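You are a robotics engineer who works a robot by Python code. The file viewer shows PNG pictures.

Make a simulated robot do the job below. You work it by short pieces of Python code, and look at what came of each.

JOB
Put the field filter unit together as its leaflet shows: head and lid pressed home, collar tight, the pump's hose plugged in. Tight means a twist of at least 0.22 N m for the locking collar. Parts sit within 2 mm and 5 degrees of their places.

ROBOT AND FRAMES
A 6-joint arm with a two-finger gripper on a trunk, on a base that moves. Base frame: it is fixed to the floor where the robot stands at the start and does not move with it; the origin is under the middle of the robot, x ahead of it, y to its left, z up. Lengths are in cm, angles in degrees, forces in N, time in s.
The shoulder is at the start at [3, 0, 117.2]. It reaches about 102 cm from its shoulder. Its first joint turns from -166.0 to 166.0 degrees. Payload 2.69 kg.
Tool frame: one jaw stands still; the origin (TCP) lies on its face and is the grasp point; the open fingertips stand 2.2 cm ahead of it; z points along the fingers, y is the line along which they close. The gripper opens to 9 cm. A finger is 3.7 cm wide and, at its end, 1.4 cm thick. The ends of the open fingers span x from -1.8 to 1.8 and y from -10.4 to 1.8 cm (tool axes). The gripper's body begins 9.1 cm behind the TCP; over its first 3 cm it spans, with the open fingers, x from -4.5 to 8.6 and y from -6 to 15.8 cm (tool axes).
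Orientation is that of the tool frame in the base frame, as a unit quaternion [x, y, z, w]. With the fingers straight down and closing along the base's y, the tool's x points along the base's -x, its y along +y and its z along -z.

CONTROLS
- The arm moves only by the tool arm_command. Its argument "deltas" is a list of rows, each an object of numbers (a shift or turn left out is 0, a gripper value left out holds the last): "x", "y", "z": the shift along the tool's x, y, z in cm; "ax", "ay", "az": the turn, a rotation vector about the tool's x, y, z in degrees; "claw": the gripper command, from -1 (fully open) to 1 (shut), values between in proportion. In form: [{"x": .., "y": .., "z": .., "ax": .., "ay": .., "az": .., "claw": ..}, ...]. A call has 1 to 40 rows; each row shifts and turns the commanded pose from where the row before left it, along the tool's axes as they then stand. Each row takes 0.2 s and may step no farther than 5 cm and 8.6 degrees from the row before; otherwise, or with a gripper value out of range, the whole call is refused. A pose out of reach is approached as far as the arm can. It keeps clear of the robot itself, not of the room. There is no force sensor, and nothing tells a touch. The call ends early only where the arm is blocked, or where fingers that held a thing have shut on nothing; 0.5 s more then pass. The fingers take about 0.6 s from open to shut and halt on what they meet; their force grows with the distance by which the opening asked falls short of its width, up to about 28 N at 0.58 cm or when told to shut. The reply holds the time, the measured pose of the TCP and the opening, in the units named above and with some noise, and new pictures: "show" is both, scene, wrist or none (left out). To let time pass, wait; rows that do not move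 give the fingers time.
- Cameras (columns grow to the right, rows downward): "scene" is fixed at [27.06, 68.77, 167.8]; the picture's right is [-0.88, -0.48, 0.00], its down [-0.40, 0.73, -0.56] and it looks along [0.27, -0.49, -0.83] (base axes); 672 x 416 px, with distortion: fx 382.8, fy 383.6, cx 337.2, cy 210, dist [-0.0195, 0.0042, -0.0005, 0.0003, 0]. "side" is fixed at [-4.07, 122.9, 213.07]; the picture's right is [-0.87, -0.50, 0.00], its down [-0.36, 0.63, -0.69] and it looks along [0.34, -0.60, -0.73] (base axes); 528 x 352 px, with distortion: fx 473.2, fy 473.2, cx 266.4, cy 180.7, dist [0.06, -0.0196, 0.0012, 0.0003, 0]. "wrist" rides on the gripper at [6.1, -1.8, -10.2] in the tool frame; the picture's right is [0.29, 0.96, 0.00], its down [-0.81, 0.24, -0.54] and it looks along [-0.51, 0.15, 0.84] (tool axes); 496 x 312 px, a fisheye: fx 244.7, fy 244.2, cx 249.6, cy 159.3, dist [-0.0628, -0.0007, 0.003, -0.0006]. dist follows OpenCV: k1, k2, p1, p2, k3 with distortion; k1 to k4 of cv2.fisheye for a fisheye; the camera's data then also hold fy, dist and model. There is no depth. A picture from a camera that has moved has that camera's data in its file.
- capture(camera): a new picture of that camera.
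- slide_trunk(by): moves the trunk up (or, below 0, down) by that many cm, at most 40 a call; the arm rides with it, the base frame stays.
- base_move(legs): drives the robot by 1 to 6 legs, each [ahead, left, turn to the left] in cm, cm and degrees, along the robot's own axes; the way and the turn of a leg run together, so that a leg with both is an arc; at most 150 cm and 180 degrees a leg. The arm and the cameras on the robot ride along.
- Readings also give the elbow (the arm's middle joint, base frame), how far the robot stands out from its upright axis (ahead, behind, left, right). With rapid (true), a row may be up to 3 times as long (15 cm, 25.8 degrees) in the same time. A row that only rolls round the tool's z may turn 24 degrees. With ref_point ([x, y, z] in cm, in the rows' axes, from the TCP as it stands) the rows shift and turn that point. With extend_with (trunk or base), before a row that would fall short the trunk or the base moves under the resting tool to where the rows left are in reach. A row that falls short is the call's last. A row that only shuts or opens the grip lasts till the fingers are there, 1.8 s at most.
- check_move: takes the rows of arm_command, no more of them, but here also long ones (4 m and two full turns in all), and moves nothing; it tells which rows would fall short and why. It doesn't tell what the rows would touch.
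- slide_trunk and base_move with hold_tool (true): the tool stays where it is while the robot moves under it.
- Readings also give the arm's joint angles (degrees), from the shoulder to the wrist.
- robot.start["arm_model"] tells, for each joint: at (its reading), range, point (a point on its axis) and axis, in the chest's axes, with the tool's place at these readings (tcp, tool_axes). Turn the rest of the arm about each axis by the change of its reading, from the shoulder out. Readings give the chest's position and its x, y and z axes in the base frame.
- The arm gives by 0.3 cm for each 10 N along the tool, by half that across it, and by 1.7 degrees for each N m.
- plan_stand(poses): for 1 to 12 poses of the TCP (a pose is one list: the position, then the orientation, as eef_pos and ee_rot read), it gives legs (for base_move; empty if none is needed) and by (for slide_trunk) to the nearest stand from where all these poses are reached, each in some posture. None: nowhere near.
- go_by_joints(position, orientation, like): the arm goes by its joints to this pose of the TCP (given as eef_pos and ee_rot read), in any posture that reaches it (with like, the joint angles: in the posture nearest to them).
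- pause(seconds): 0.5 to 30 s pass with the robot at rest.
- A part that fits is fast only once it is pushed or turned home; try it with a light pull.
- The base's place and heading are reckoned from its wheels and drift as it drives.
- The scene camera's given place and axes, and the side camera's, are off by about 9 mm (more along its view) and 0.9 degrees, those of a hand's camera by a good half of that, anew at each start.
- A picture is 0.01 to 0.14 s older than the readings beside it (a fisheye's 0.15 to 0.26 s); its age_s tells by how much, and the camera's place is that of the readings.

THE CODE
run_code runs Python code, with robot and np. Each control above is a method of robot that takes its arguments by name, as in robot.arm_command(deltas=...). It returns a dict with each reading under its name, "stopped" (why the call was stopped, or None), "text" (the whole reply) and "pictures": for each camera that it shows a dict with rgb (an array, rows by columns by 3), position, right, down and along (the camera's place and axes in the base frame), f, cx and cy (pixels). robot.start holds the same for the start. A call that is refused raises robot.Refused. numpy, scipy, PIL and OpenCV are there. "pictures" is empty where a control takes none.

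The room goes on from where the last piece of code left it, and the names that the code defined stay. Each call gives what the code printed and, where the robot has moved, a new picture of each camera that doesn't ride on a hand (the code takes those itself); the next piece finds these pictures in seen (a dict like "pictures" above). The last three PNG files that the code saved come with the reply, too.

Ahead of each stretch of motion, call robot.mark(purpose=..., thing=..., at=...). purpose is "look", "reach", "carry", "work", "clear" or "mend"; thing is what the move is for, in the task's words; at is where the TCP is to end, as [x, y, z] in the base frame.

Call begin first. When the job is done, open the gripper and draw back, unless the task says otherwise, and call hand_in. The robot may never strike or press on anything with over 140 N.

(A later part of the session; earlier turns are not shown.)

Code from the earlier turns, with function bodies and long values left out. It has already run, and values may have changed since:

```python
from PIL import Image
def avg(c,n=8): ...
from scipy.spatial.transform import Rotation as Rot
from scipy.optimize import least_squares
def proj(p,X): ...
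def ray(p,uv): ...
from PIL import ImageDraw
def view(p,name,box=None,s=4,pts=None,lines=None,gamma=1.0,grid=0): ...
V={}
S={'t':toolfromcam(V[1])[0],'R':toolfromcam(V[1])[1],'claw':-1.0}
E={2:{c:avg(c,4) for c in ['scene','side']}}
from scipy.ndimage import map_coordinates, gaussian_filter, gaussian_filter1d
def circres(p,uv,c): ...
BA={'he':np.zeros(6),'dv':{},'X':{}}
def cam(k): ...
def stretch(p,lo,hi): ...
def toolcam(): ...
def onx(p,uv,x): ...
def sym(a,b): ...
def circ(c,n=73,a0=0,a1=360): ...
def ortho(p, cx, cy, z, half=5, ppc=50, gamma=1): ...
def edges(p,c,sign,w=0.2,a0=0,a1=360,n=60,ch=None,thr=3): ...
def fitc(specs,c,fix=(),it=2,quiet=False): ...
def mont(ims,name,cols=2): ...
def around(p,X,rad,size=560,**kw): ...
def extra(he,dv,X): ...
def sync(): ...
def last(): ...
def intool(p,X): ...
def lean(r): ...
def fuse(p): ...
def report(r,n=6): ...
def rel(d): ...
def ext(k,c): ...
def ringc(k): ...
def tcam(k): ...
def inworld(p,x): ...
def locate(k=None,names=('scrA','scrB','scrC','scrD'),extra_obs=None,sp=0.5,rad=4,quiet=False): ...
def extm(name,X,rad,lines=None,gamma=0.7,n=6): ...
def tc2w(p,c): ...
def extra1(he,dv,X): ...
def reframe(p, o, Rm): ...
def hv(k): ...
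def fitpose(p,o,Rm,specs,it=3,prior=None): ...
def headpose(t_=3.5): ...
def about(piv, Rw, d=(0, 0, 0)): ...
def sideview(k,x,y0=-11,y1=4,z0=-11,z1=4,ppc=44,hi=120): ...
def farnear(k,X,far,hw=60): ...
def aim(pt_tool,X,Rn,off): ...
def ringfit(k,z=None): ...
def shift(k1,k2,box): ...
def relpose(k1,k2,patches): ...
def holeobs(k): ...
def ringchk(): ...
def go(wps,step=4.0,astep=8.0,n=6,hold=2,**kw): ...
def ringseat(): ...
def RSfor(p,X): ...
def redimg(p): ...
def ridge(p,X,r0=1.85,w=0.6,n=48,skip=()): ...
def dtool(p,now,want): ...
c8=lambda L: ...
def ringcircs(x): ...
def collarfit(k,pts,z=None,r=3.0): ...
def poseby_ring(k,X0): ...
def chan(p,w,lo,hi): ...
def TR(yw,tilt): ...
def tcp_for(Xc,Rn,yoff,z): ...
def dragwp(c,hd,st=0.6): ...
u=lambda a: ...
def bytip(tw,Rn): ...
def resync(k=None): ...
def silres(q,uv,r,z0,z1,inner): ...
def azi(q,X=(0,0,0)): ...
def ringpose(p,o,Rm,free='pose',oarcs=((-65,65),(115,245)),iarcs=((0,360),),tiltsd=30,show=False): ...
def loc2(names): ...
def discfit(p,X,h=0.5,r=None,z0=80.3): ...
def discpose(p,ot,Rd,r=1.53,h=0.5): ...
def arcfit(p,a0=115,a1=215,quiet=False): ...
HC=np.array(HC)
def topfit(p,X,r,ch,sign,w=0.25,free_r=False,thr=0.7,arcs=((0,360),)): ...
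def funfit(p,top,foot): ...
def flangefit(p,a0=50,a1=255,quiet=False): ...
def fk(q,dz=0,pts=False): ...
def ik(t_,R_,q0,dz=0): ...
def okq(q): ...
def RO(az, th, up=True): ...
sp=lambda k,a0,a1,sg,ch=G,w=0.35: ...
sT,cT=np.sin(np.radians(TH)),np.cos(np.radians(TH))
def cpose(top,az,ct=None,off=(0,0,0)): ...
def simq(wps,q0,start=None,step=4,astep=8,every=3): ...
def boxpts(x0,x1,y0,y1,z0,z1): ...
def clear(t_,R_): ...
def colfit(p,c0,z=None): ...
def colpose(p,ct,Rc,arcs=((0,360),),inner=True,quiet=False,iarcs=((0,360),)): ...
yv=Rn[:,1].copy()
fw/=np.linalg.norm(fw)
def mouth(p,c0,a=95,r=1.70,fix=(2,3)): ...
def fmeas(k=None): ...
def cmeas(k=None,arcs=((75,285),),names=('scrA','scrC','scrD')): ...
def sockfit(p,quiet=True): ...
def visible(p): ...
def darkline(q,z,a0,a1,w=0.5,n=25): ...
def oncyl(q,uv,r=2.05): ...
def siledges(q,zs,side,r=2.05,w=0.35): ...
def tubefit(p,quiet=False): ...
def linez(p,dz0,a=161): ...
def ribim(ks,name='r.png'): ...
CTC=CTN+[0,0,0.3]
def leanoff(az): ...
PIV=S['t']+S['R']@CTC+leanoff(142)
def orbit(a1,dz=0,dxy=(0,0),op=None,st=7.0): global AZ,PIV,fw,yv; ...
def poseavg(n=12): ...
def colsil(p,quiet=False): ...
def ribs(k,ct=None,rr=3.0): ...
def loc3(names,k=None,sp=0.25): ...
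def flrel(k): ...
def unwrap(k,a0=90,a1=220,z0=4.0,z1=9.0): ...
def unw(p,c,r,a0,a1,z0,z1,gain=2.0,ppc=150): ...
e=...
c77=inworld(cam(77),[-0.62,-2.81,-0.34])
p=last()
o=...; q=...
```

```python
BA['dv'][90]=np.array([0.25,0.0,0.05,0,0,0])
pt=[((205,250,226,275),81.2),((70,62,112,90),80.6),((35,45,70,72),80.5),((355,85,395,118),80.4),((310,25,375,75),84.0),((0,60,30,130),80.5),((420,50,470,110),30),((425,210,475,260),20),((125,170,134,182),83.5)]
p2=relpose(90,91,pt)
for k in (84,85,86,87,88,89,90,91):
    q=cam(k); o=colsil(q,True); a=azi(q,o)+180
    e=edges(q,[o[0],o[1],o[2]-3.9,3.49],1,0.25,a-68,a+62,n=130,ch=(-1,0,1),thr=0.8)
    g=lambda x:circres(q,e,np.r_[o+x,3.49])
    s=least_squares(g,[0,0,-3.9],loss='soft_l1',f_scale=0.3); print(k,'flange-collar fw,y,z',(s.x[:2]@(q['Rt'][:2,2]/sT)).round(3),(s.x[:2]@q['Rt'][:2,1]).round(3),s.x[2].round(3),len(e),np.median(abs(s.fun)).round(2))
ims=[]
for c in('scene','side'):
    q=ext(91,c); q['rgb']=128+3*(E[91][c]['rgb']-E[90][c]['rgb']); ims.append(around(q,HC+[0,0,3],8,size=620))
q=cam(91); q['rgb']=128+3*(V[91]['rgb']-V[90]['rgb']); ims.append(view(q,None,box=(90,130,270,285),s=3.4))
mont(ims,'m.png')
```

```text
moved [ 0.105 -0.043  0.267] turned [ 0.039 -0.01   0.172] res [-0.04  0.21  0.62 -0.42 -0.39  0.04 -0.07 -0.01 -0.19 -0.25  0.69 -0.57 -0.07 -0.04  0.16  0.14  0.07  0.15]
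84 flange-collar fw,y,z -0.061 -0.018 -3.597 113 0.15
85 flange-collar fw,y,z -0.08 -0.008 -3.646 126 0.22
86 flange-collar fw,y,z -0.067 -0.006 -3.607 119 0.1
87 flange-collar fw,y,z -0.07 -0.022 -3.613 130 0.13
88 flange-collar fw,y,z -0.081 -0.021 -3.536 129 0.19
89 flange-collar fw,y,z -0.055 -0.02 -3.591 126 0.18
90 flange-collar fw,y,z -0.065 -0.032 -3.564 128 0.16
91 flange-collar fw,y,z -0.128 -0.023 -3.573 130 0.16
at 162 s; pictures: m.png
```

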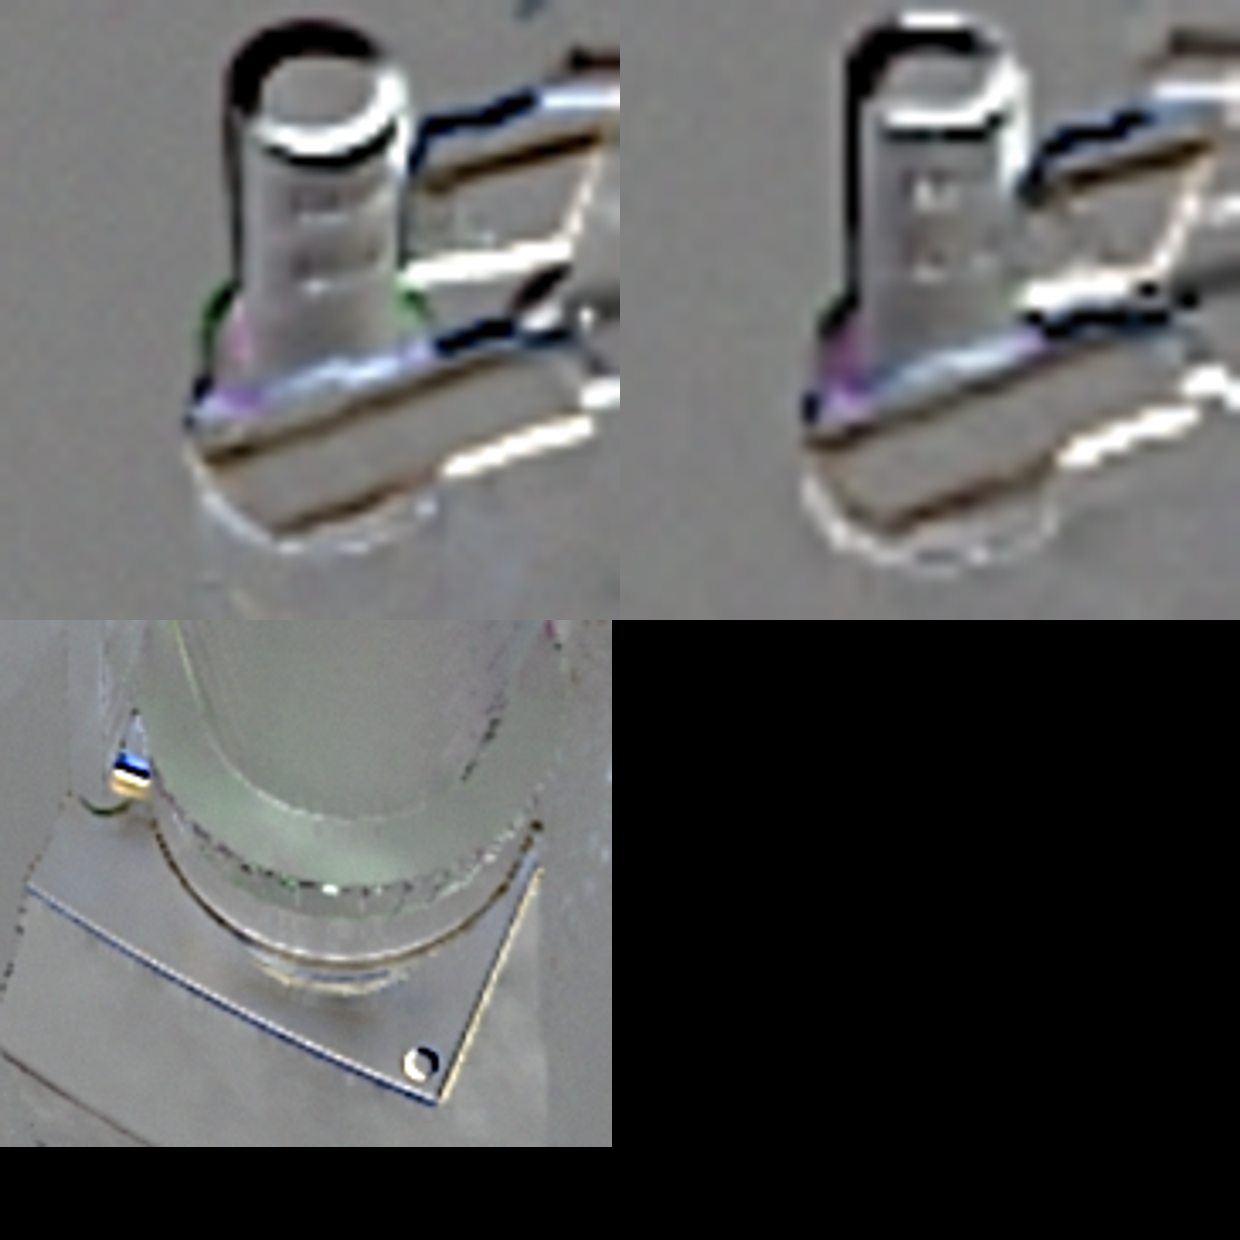

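```python
for k in range(1,15):
    v=V[k]
    if 'tc' in v:
        Rc_=v['Rc']; q=cam(k); print(k,v['r']['time_s'],v['tc'].round(2),'loc',q['tt'].round(2),'read',v['r']['eef_pos'],'op',v['op'],'lean',v['r']['chest axes'][2],'rot',Rot.from_matrix(v['R']@Rc_.T).as_rotvec(degrees=True).round(2))
mont([view(cam(k),None,box=(120,20,330,230),s=2,gamma=0.6) for k in range(2,14)],'m.png',cols=4)
view(cam(77),'w.png',box=(0,0,160,130),s=6)
```

```text
2 3.5 [ 56.  24. 106.] loc [ 56.17  24.12 106.  ] read [56.22, 24.13, 105.73] op 8.98 lean [0.003, 0.0, 1.0] rot [-0.03 -0.07 -0.04]
3 5.8 [ 52.5  38.  101. ] loc [ 52.58  38.21 101.07] read [52.47, 38.22, 101.18] op 7.47 lean [0.0028, 0.0008, 1.0] rot [-0.07  0.05 -0.07]
4 7.3 [51.3 56.  93. ] loc [51.39 56.28 93.01] read [51.35, 56.29, 93.1] op 7.0 lean [0.0031, 0.0021, 1.0] rot [-0.37  0.04 -0.21]
5 8.1 [52.33 59.5  87.47] loc [52.36 59.77 87.43] read [52.18, 59.58, 87.48] op 7.0 lean [0.0031, 0.002, 1.0] rot [-0.09 -0.17 -0.29]
6 9.9 [52.63 59.53 84.67] loc [52.6 59.7 84.8] read [52.46, 59.65, 84.77] op 4.74 lean [0.0033, 0.0022, 1.0] rot [-0.19 -0.44 -0.13]
7 13.4 [51.  21.  95.5] loc [51.04 21.11 95.64] read [51.08, 21.1, 95.57] op 4.74 lean [0.0031, -0.0001, 1.0] rot [-0.23 -0.01 -0.08]
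8 14.4 [51.09 16.89 93.05] loc [51.13 16.91 93.08] read [50.99, 16.95, 93.03] op 4.74 lean [0.003, -0.0001, 1.0] rot [-0.12 -0.05 -0.18]
9 15.6 [51.07 17.   91.2 ] loc [50.93 16.9  91.53] read [51.02, 16.63, 92.08] op 4.74 lean [0.0009, -0.0016, 1.0] rot [-0.13 -1.22 -0.62]
10 16.9 [51.05 16.58 91.85] loc [51.11 16.65 91.91] read [50.94, 16.51, 91.96] op 4.74 lean [0.0034, -0.0004, 1.0] rot [-0.16 -0.27 -0.11]
11 18.0 [51.05 16.89 91.42] loc [51.07 16.95 91.55] read [51.03, 16.73, 91.53] op 4.74 lean [0.0029, -0.0001, 1.0] rot [ 0.04 -0.33 -0.18]
12 18.9 [51.15 16.89 90.32] loc [51.1  16.89 91.57] read [51.15, 16.87, 91.46] op 4.74 lean [0.0002, -0.0002, 1.0] rot [-0.08 -1.47 -0.27]
13 19.8 [51.05 16.92 91.75] loc [51.1  16.89 91.57] read [51.15, 16.87, 91.46] op 4.74 lean [0.0037, -0.0007, 1.0] rot [ 0.01 -0.22 -0.29]
14 21.1 [50.8 18.5 95.5] loc [50.69 18.56 95.55] read [50.81, 18.57, 95.4] op 5.76 lean [0.0028, -0.0001, 1.0] rot [-0.19 -0.37  0.08]
at 162 s; pictures: m.png, w.png
```

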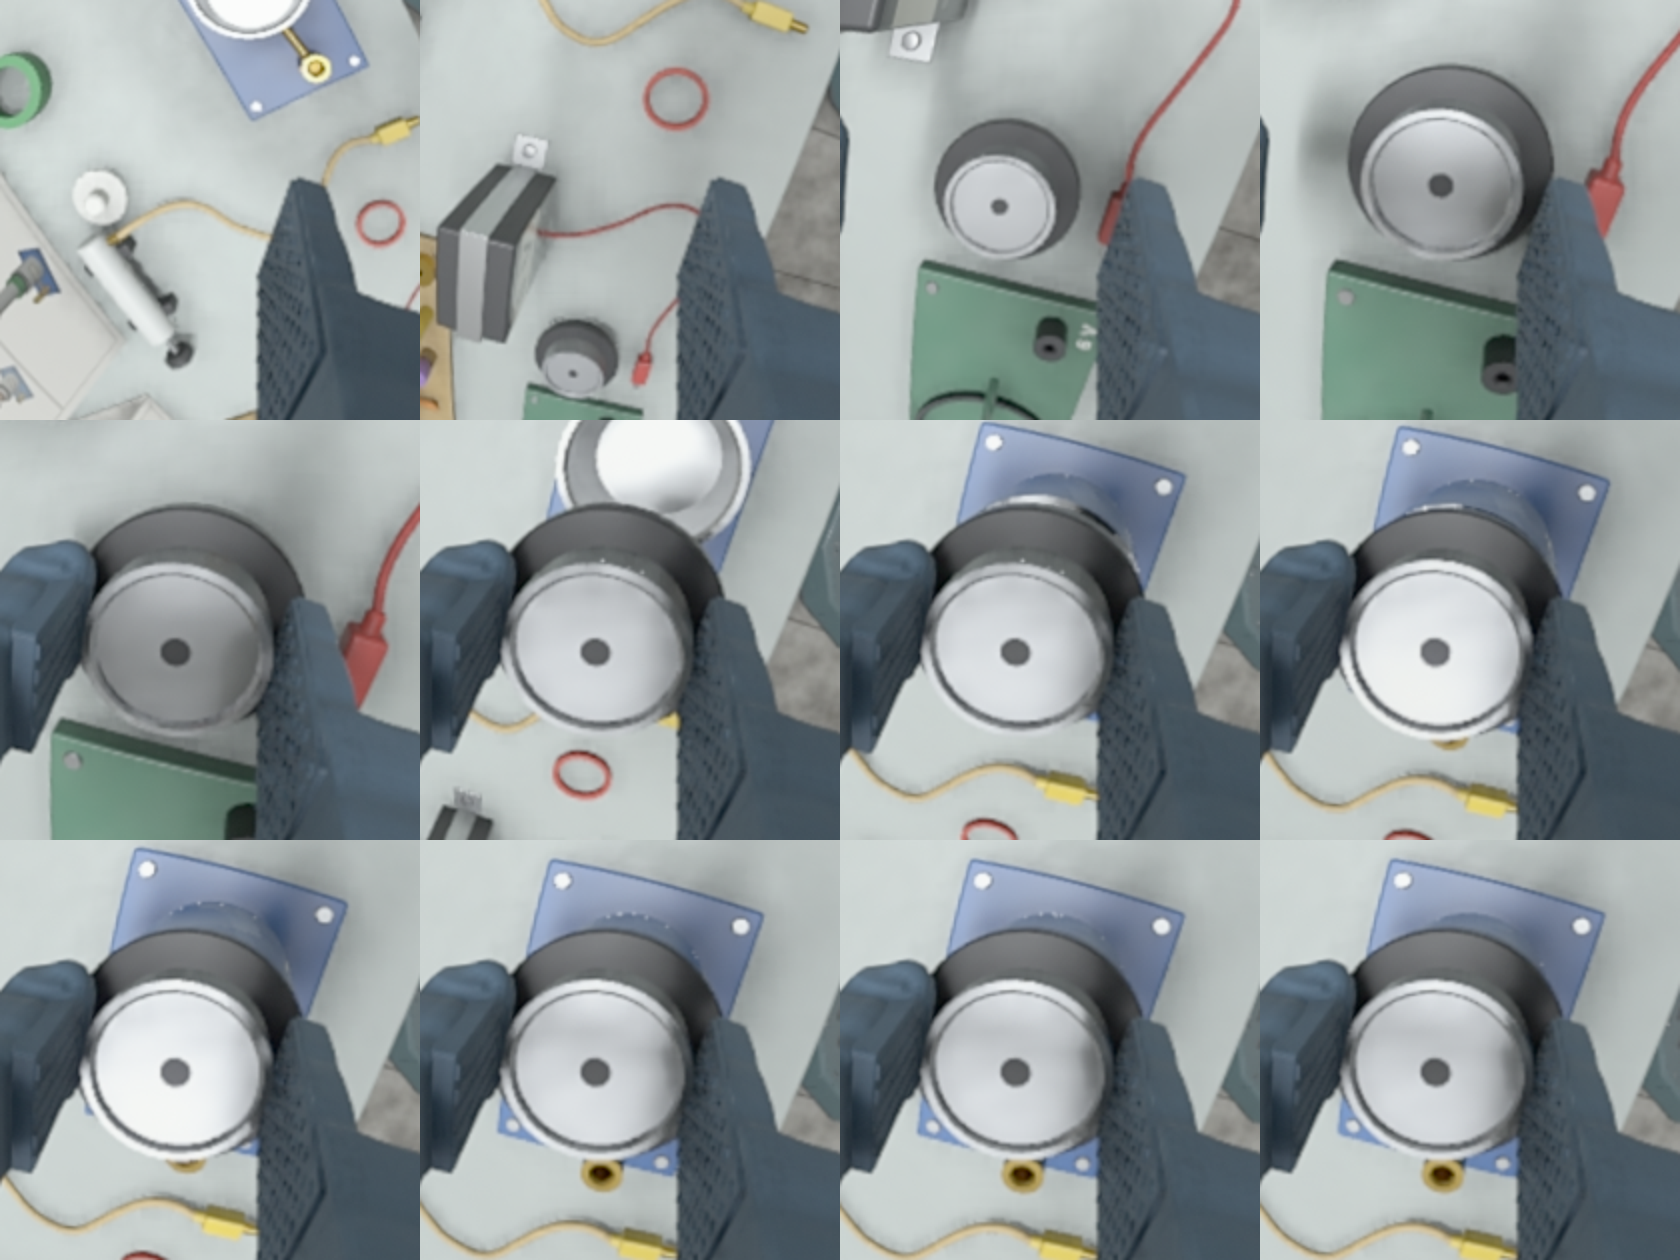

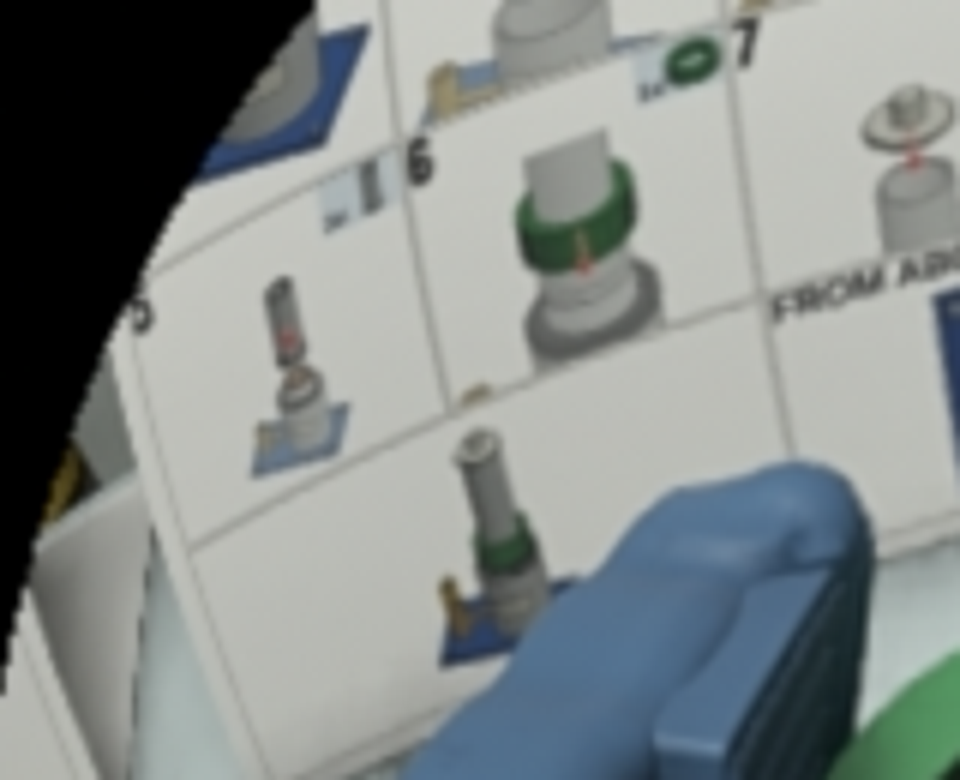

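```python
def rect(p,y0,y1,s0,s1,ppc=60):
    up=np.array([14.7,0,26.1]); up/=np.linalg.norm(up)
    Y,Sg=np.meshgrid(np.linspace(y0,y1,int(abs(y1-y0)*ppc)),np.linspace(s1,s0,int((s1-s0)*ppc)))
    X=np.array([79,0,80.3])+Sg.ravel()[:,None]*up+Y.ravel()[:,None]*np.array([0,1,0]); uv=proj(p,X)
    return Image.fromarray(np.clip(np.stack([map_coordinates(p['rgb'][...,i],[uv[:,1],uv[:,0]],order=3).reshape(Y.shape) for i in range(3)],-1),0,255).astype(np.uint8))
rect(cam(73),14,-4,0,20,55).save('w.png')
```

```text
at 162 s; pictures: w.png
```

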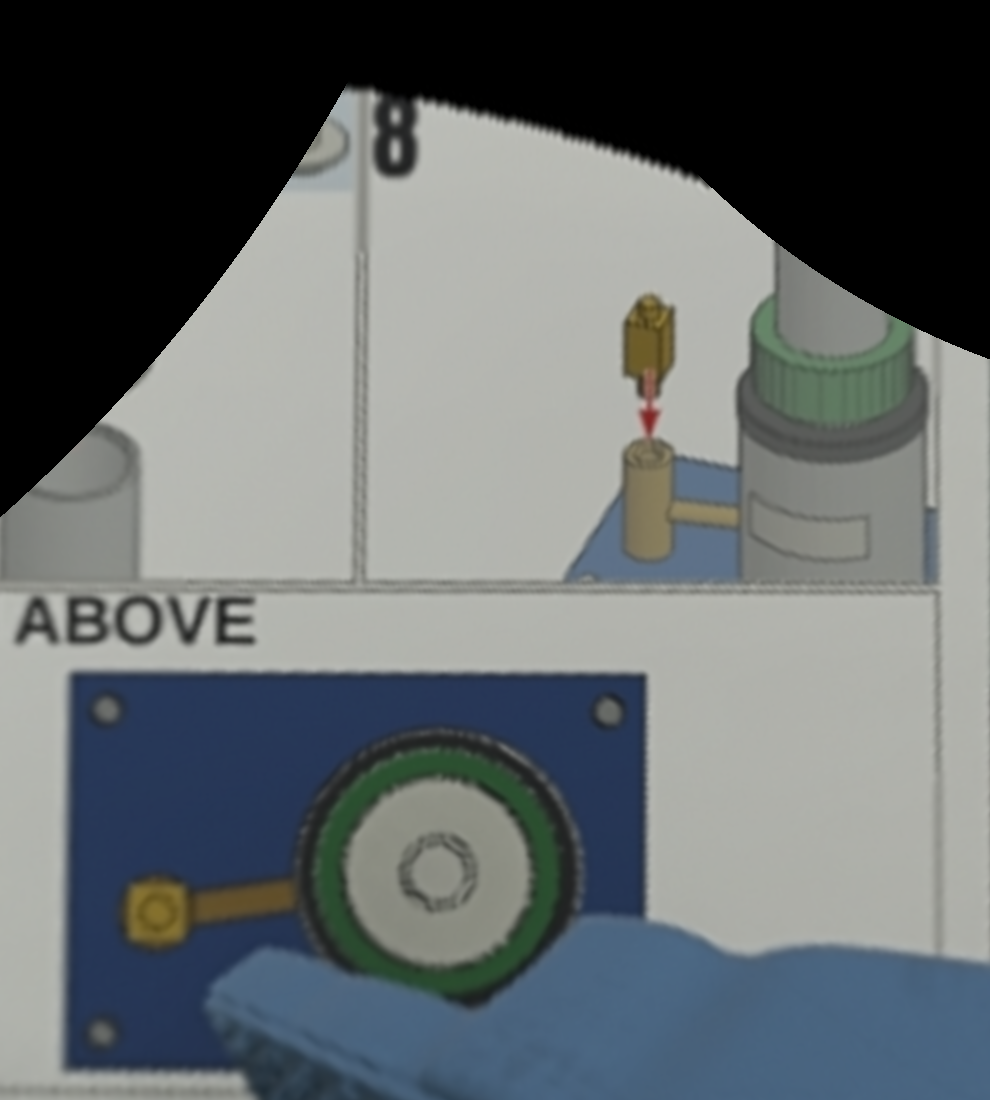

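```python
T_SEAT=V[90]['tc'].copy()
robot.mark(purpose='mend',thing='head',at=list(rel([0,0,1.45])))
t=S['t'].copy()
go([(t-0.04*yv,None,5.3),(t-0.04*yv,None,None),(t-0.04*yv,None,None),(t-0.04*yv-0.05*fw+[0,0,1.45],None,None,0.25)])
def stack(k=None):
    k=k or max(V); q=cam(k); o=colsil(q); a=azi(q,o)+180
    e=edges(q,[o[0],o[1],o[2]-3.7,3.49],1,0.25,a-68,a+62,n=130,ch=(-1,0,1),thr=0.8)
    g=lambda x:circres(q,e,np.r_[o+x,3.49])
    s=least_squares(g,[0,0,-3.7],loss='soft_l1',f_scale=0.3); F=q['Rt'][:2,2]/np.linalg.norm(q['Rt'][:2,2]); Y=q['Rt'][:2,1]; d=tubefit(q)-o
    print(k,'flange-collar fw,y,z',(s.x[:2]@F).round(3),(s.x[:2]@Y).round(3),s.x[2].round(3),np.median(abs(s.fun)).round(2),'| tube-collar',(d[:2]@F).round(3),(d[:2]@Y).round(3))
def exttop(k):
    out=[]
    for c in('scene','side'):
        q=ext(k,c); g=q['rgb'].mean(2); u=proj(q,[HC[0],HC[1],102.3+(V[k]['tc'][2]-T_SEAT[2] if k in LIFTED else 0)])[0]
        for it in range(4):
            Y,X=np.mgrid[:g.shape[0],:g.shape[1]]; r_=2.3*q['f']/np.linalg.norm(HC+[0,0,11.7]-q['position']); m=np.hypot(X-u[0],(Y-u[1])/0.8)<r_
            w=np.clip((110-g)/60,0,1)*m; u=np.array([(w*X).sum(),(w*Y).sum()])/w.sum()
        out.append(u)
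    print(k,'funnel mouth px',np.round(out,2).tolist()); return np.array(out)
LIFTED={92}
stack(90); stack(91); stack()
p=last(); view(p,'w.png',s=2.6,gamma=0.9)
extm('e.png',HC+[0,0,3],8)
for k in (86,87,88,89,90,91,92): exttop(k)
```

```text
V92 time 165.0 stopped=None op=5.88 cmd=[54.293 14.452 94.019] model=[54.343 14.477 94.093] cam-model=[ 0.163  0.105 -0.213] read-model=[-0.013 -0.137 -0.283] rot err=[ 0.009 -0.328  0.243] J=[20.1, 42.5, 0.0, 138.4, 148.0, 58.3, -0.8] trunk=[-24.0, 30.0]
   lean [0.003, -0.0008, 1.0]
collar in grip: fw 0.209 y -0.005 up 0.382 world-HC [ 0.194 -0.019  1.749] top z 92.364 0.41
90 flange-collar fw,y,z -0.066 -0.031 -3.546 0.13 | tube-collar -0.055 -0.009
collar in grip: fw 0.226 y -0.003 up 0.367 world-HC [ 0.307 -0.064  2.003] top z 92.618 0.4
91 flange-collar fw,y,z -0.128 -0.023 -3.571 0.15 | tube-collar 0.034 -0.004
collar in grip: fw 0.221 y 0.024 up 0.330 world-HC [-0.03   0.008  3.441] top z 94.056 0.53
92 flange-collar fw,y,z -0.154 -0.018 -4.019 0.53 | tube-collar 0.011 -0.013
86 funnel mouth px [[342.94, 154.88], [274.6, 149.89]]
87 funnel mouth px [[343.17, 154.43], [274.52, 148.52]]
88 funnel mouth px [[343.23, 154.76], [275.0, 149.54]]
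89 funnel mouth px [[343.36, 155.33], [274.88, 149.65]]
90 funnel mouth px [[342.86, 154.94], [274.75, 149.67]]
91 funnel mouth px [[341.85, 153.84], [274.04, 149.16]]
92 funnel mouth px [[342.08, 149.87], [274.31, 145.24]]
at 165 s; pictures: scene, side, w.png, e.png
```

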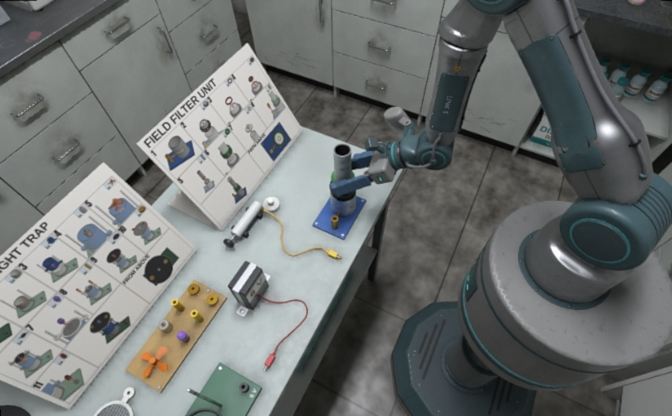

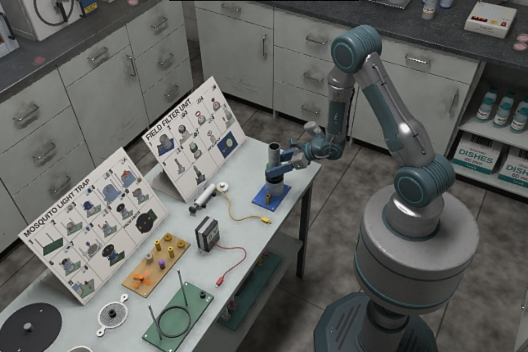

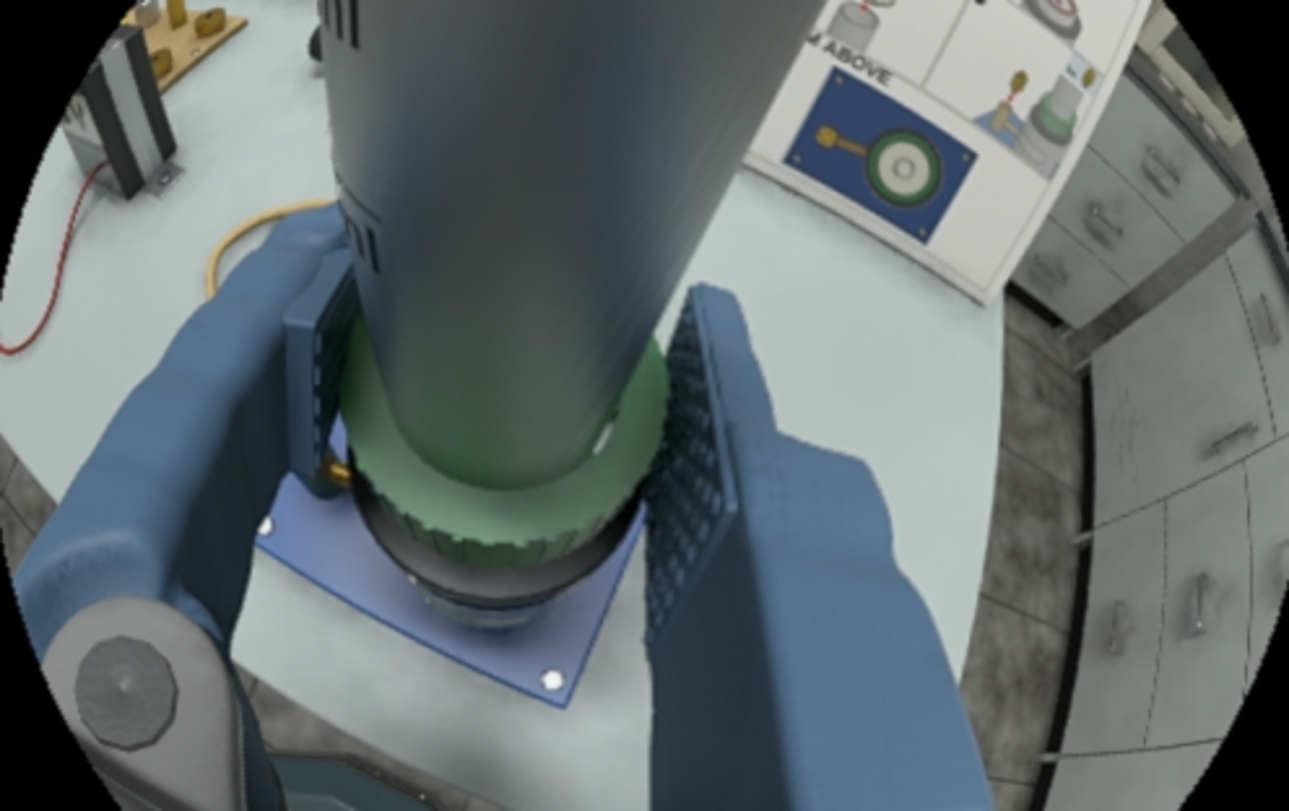

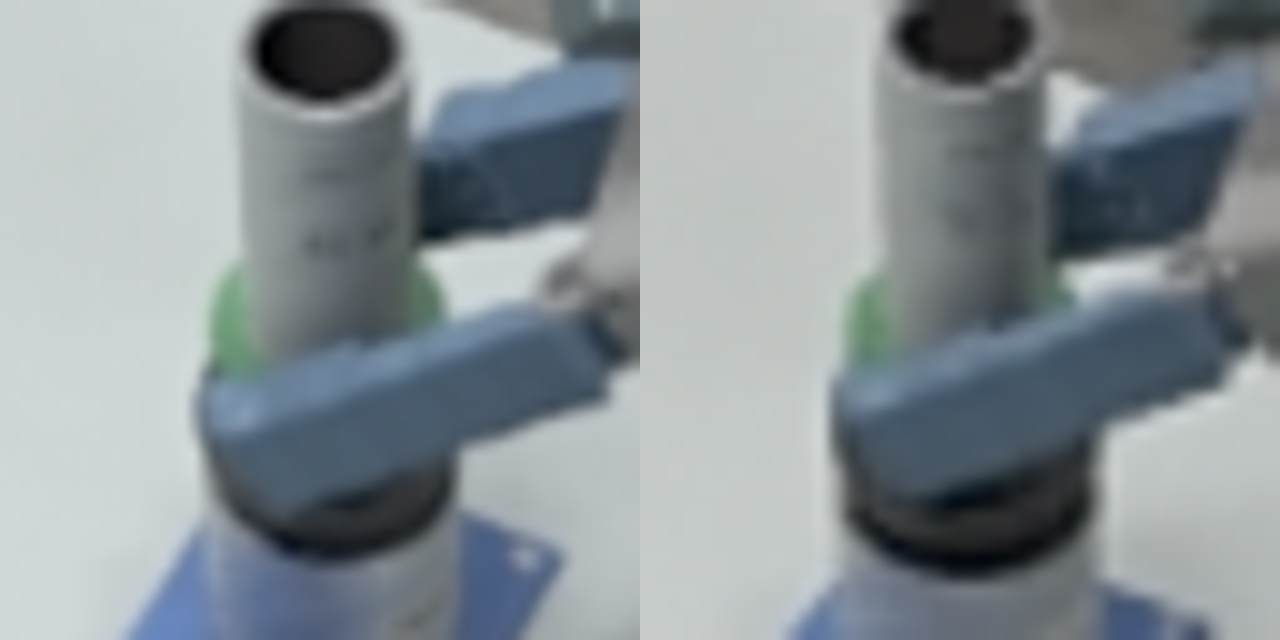

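```python
def plateedges(p):
    # outline of the blue plate, by colour
    segs=[((48.55,12.6),(48.55,25.4),(-1,0)),((49,12.08),(56.0,12.08),(0,-1))]; out=[]
    g=p['rgb'][...,2]-p['rgb'][...,1]
    for a,b,n in segs:
        P_=[]
        for f in np.linspace(0,1,30):
            c_=np.array(a)*(1-f)+np.array(b)*f; ds=np.linspace(-0.6,0.6,61); X=np.c_[c_+np.outer(ds,n),np.full(61,81.0)]; uv=proj(p,X)
            v=map_coordinates(g,[uv[:,1],uv[:,0]],order=3); lo,hi=v[-10:].mean(),v[:10].mean()
            if hi-lo>10: i=np.argmin(np.abs(v-(lo+hi)/2)); P_.append(X[i])
        out.append(np.array(P_))
    return out
for k in (90,91,92):
    p=loc3(('scrA',),k,sp=0.5); 
    for it in range(2):
        e1,e2=plateedges(p)
    o=colsil(p,True); cb=fitc([(p,dict(sign=0,w=0.25,a0=150,a1=250,n=40))],[HC[0],HC[1],81.2,3.35],fix=(2,3),quiet=True)
    print(k,'collar-HC',o-HC,'edges',np.polyfit(e1[:,1]-19,e1[:,0],1),np.polyfit(e2[:,0]-53,e2[:,1],1),'cup foot',cb[:2]-HC[:2])
view(p,'w.png',box=(90,150,270,285),s=7,gamma=0.7,lines=[circ([HC[0],HC[1],88.4,3.35])],pts=[BA['X'][n] for n in('scrA','scrD')])
```

```text
located [54.553 14.502 92.253] minus model [ 0.19   0.043 -0.012] res [ 0. -0.]
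90 collar-HC [0.129 0.038 1.697] edges [-0.002 48.58 ] [ 0.017 12.196] cup foot [0.101 0.05 ]
located [54.638 14.471 92.665] minus model [0.247 0.022 0.017] res [ 0. -0.]
91 collar-HC [0.226 0.005 2.09 ] edges [ 0.002 48.615] [ 0.009 12.15 ] cup foot [ 0.173 -0.245]
located [54.623 14.524 94.054] minus model [ 0.28   0.047 -0.039] res [ 0. -0.]
92 collar-HC [0.217 0.034 3.444] edges [ 0.003 48.619] [ 0.006 12.139] cup foot [ 0.115 -0.149]
at 165 s; pictures: w.png
```

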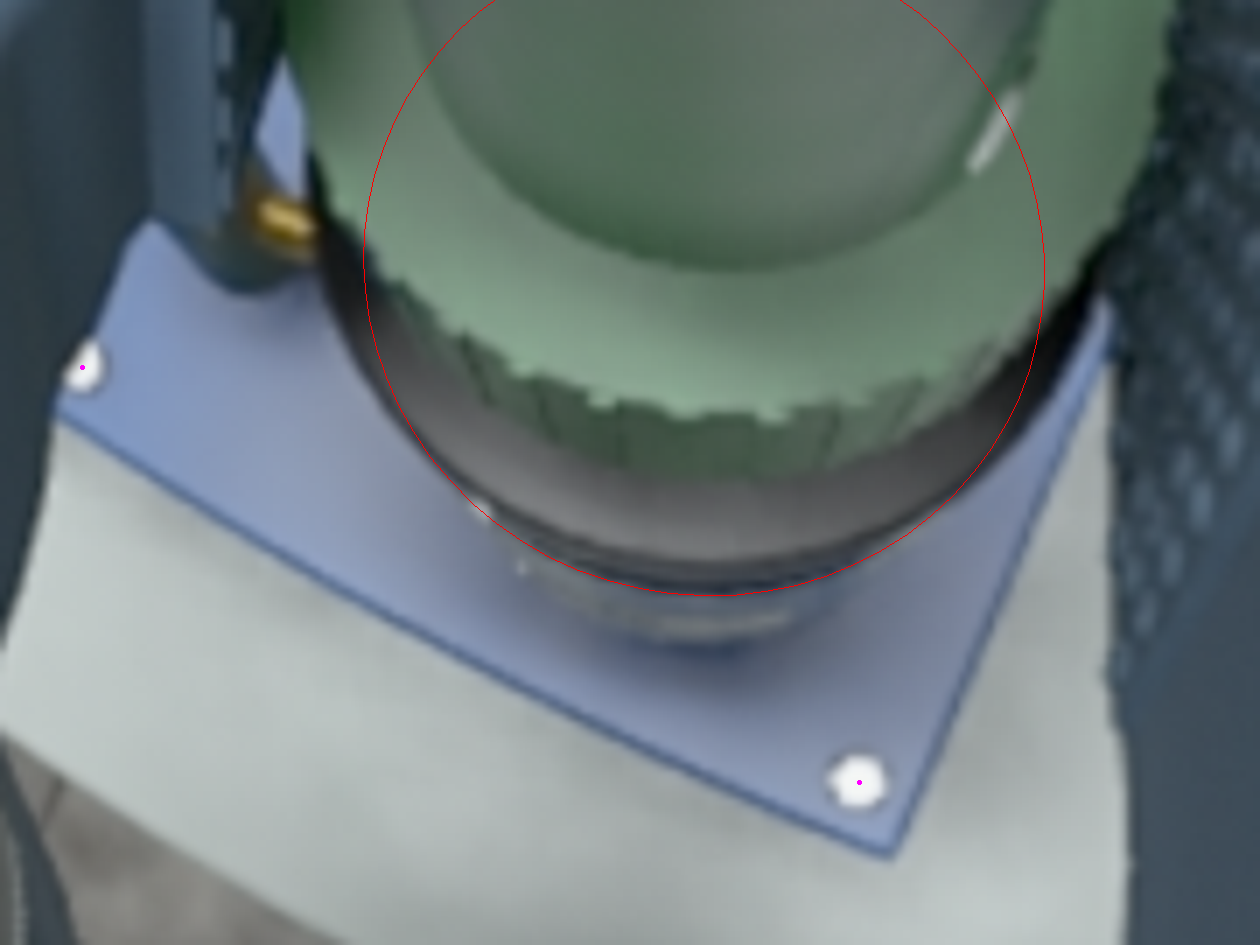

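```python
robot.mark(purpose='mend',thing='head',at=list(T_SEAT))
piv=S['t']+S['R']@CTC+0.15*fw+[0,0,0.4-5.2]
Rw=Rot.from_rotvec(0.7*np.cross(fw,[0,0,1]),degrees=True).as_matrix()
t,R=about(piv,Rw,(0,0,0.45))
go([(t,R,None,0.25),(t+[0,0,-0.6],R,None,0.3),(t+[0,0,-1.35],R,None,0.15)])
LIFTED|={93}
p=loc3(('scrA',),sp=0.5); stack()
extm('e.png',HC+[0,0,3],8); exttop(93)
```

```text
V93 time 167.3 stopped=None op=5.88 cmd=[54.23  14.439 93.121] model=[54.28  14.464 93.195] cam-model=[ 0.038 -0.136 -0.06 ] read-model=[ 0.    -0.094 -0.095] rot err=[ 0.135 -0.022  0.395] J=[20.4, 44.2, 0.0, 138.3, 148.1, 60.0, -1.6] trunk=[-24.0, 30.0]
   lean [0.003, -0.0008, 1.0]
located [54.467 14.505 93.182] minus model [ 0.187  0.041 -0.012] res [ 0. -0.]
collar in grip: fw 0.217 y 0.024 up 0.336 world-HC [0.05  0.011 2.585] top z 93.2 0.55
93 flange-collar fw,y,z -0.085 -0.031 -3.528 0.15 | tube-collar -0.025 0.013
93 funnel mouth px [[343.13, 152.43], [274.78, 147.26]]
at 167 s; pictures: scene, side, e.png
```

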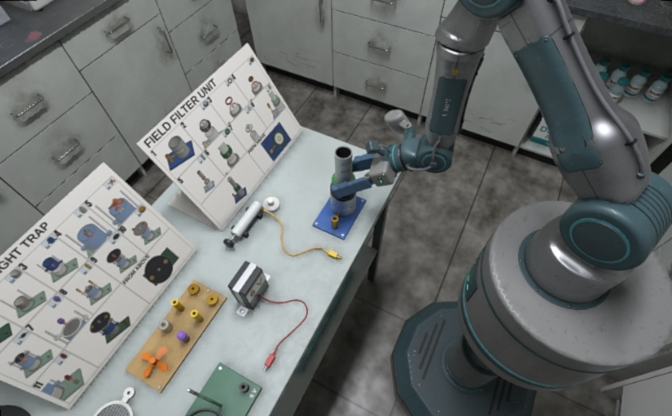

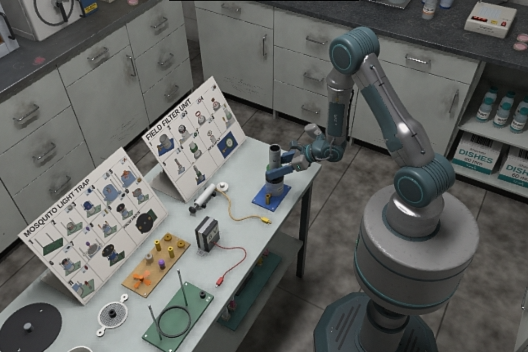

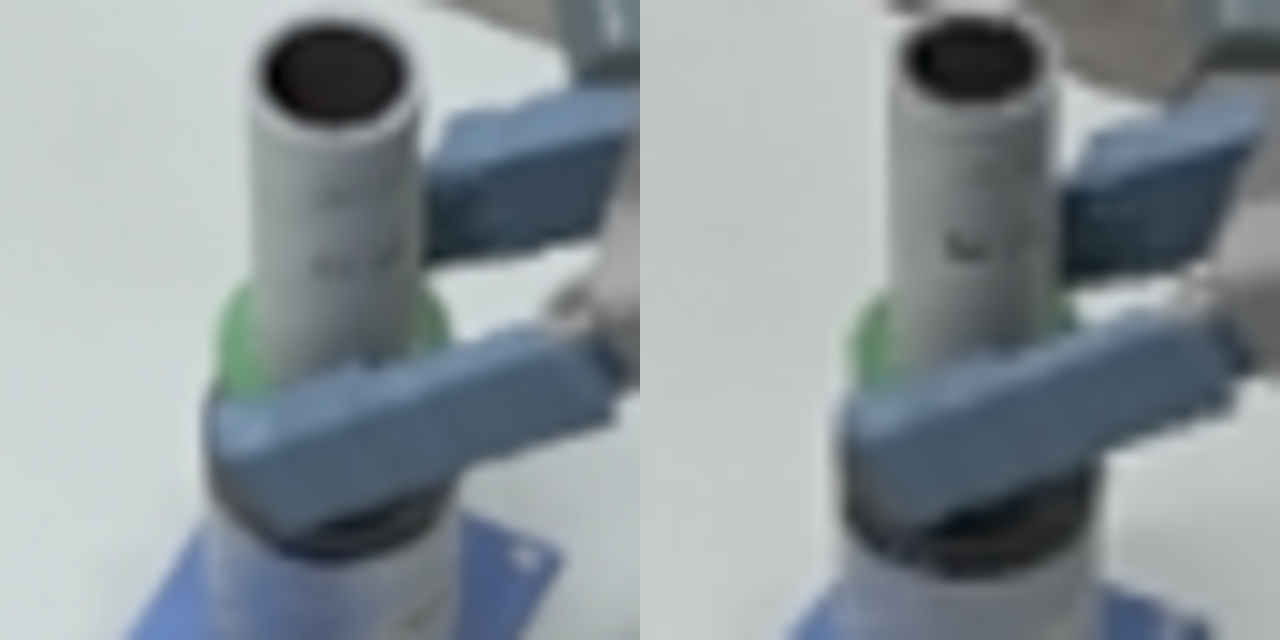

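```python
go([(rel([0.02,0,-0.9]),None,None,0.15)])
p=loc3(('scrA',),sp=0.5); stack()
extm('e.png',HC+[0,0,3],8); exttop(max(V))
```

```text
V94 time 169.2 stopped=None op=5.88 cmd=[54.25  14.439 92.221] model=[54.29  14.465 92.3  ] cam-model=[-0.045 -0.119  0.074] read-model=[ 0.13  -0.145 -0.01 ] rot err=[ 0.098 -0.014  0.343] J=[20.5, 45.5, 0.0, 137.7, 148.3, 60.7, -2.1] trunk=[-24.0, 30.0]
   lean [0.0029, -0.0008, 1.0]
located [54.511 14.469 92.32 ] minus model [0.221 0.004 0.02 ] res [ 0. -0.]
collar in grip: fw 0.220 y 0.024 up 0.338 world-HC [ 0.1   -0.023  1.723] top z 92.338 0.48
94 flange-collar fw,y,z -0.062 -0.033 -3.519 0.15 | tube-collar -0.077 0.01
94 funnel mouth px [[343.17, 154.44], [274.86, 149.18]]
at 169 s; pictures: scene, side, e.png
```

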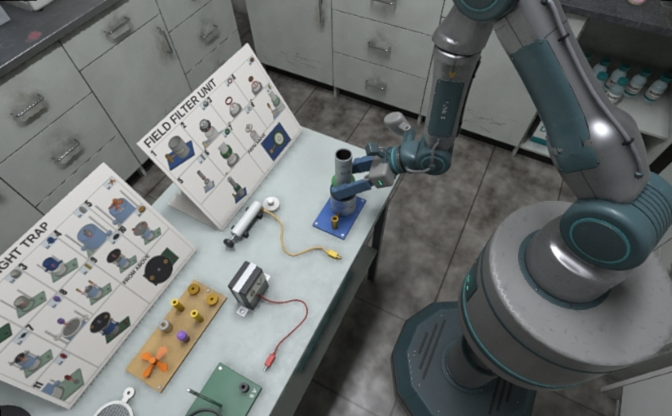

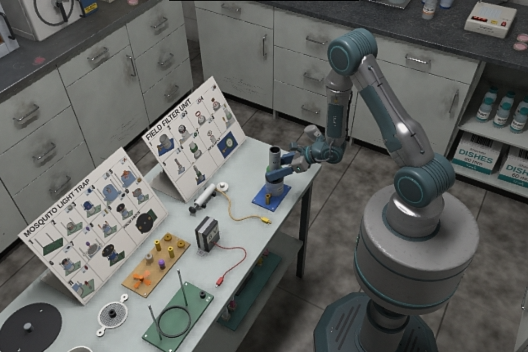

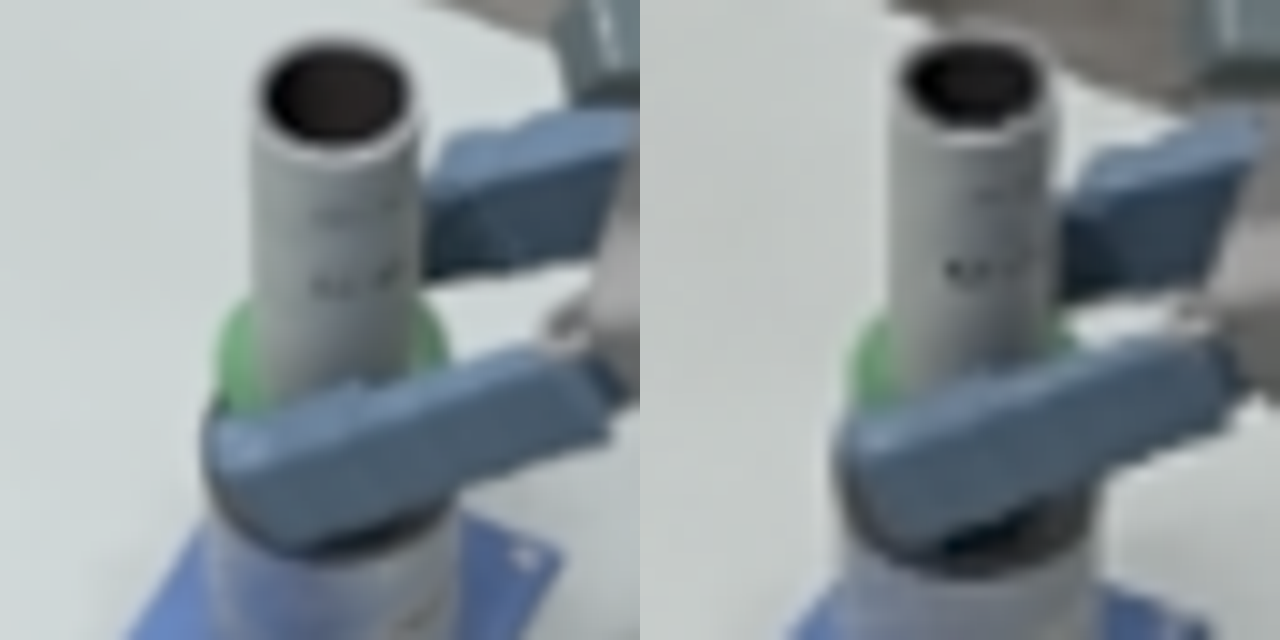

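```python
robot.mark(purpose='work',thing='head',at=list(rel([0.25,0,-0.95])))
T_SEAT2=S['t'].copy()
go([(rel(0.27*fw+[0,0,-0.95]),None,None,0.2)],hold=3)
p=loc3(('scrA',),sp=0.5); stack()
extm('e.png',HC+[0,0,3],8); exttop(max(V))
view(p,'w.png',s=2.6,gamma=0.9)
```

```text
V95 time 170.9 stopped=None op=5.88 cmd=[54.514 14.495 91.271] model=[54.308 14.549 91.499] cam-model=[-0.099 -0.096  0.695] read-model=[-0.008 -0.209  0.651] rot err=[ 0.909 -0.3    0.521] J=[20.7, 46.4, 0.0, 136.9, 147.3, 61.0, -1.2] trunk=[-24.0, 30.0]
   lean [0.0002, -0.0005, 1.0]
located [54.558 14.434 91.657] minus model [ 0.249 -0.116  0.157] res [ 0. -0.]
collar in grip: fw 0.238 y 0.011 up 0.366 world-HC [ 0.152 -0.046  1.12 ] top z 91.735 0.4
95 flange-collar fw,y,z -0.075 -0.015 -3.518 0.14 | tube-collar -0.074 -0.013
95 funnel mouth px [[342.99, 154.92], [274.77, 149.58]]
at 171 s; pictures: scene, side, e.png, w.png
```

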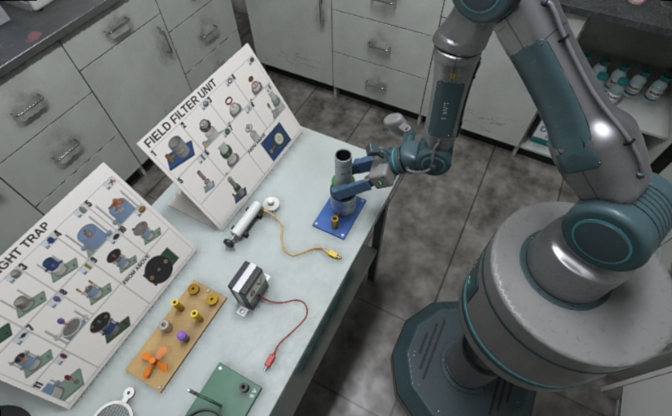

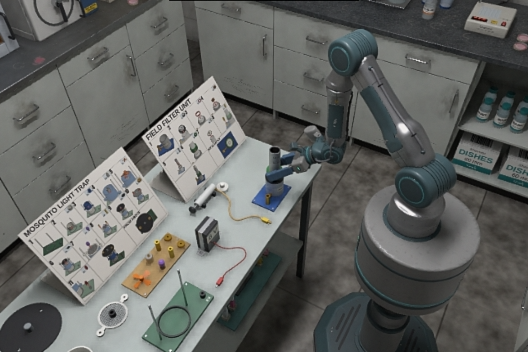

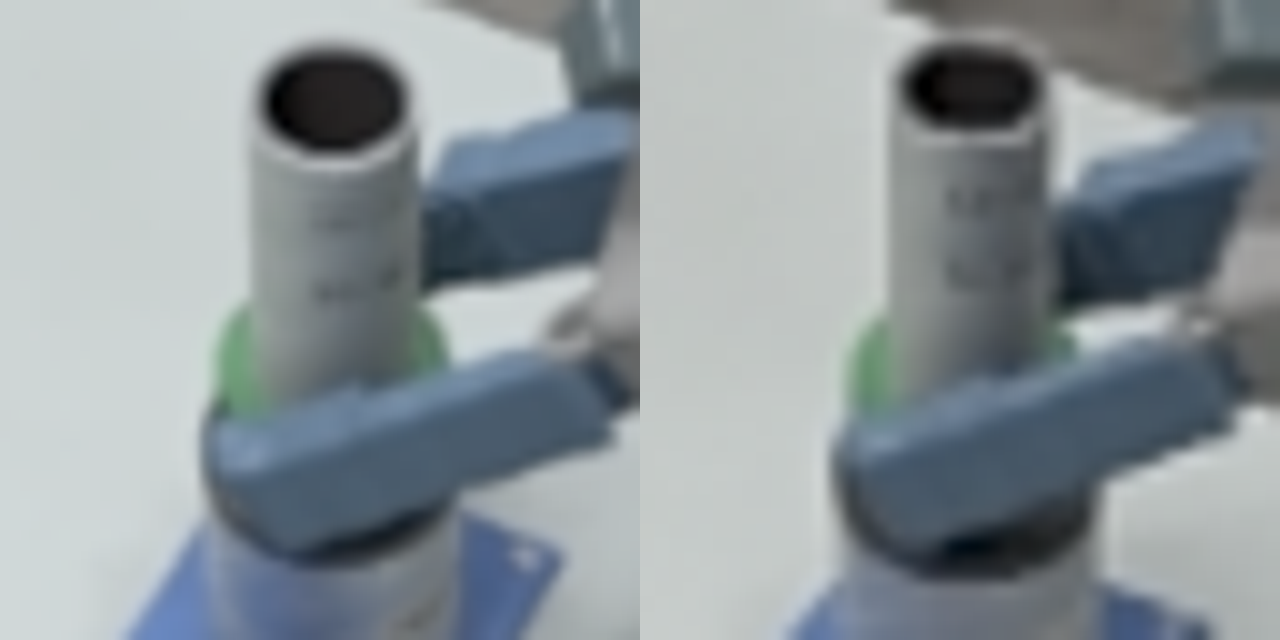

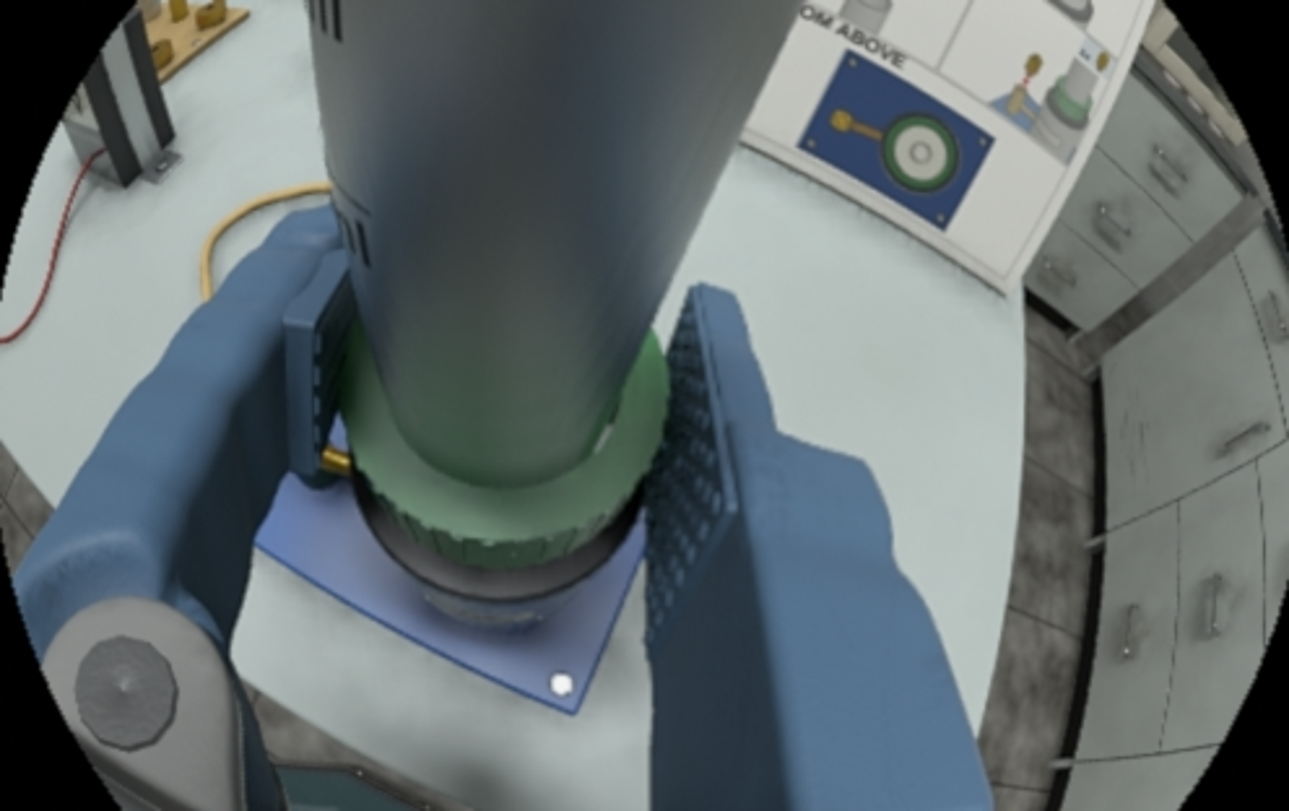

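```python
go([(T_SEAT2,None,None,0.3),(T_SEAT2+[-0.04,0,0.23],None,None,0.08)],hold=3)
p=loc3(('scrA',),sp=0.5); stack()
k=max(V); E[k]={c:avg(c,6) for c in ['scene','side']}; exttop(k)
def diffim(k1,k2,X=HC+[0,0,3],rad=8,box=(90,130,270,285)):
    ims=[]
    for c in('scene','side'):
        q=ext(k2,c); q['rgb']=128+3*(E[k2][c]['rgb']-E[k1][c]['rgb']); ims.append(around(q,X,rad,size=620))
    q=cam(k2); q['rgb']=128+3*(V[k2]['rgb']-V[k1]['rgb']); ims.append(view(q,None,box=box,s=3.4))
    mont(ims,'m.png')
diffim(95,k)
```

```text
V96 time 173.0 stopped=None op=5.88 cmd=[54.21  14.439 92.451] model=[54.26  14.474 92.525] cam-model=[-0.053 -0.085 -0.01 ] read-model=[ 0.    -0.074 -0.175] rot err=[ 0.063 -0.021  0.34 ] J=[20.4, 45.5, 0.0, 137.8, 148.3, 60.7, -2.0] trunk=[-24.0, 30.0]
   lean [0.003, -0.0007, 1.0]
located [54.535 14.531 92.525] minus model [ 0.275  0.057 -0.   ] res [ 0. -0.]
collar in grip: fw 0.234 y 0.019 up 0.382 world-HC [0.136 0.046 1.971] top z 92.586 0.5
96 flange-collar fw,y,z -0.081 0.018 -3.543 0.17 | tube-collar -0.032 -0.095
96 funnel mouth px [[342.66, 154.68], [274.42, 149.04]]
at 173 s; pictures: scene, side, m.png
```

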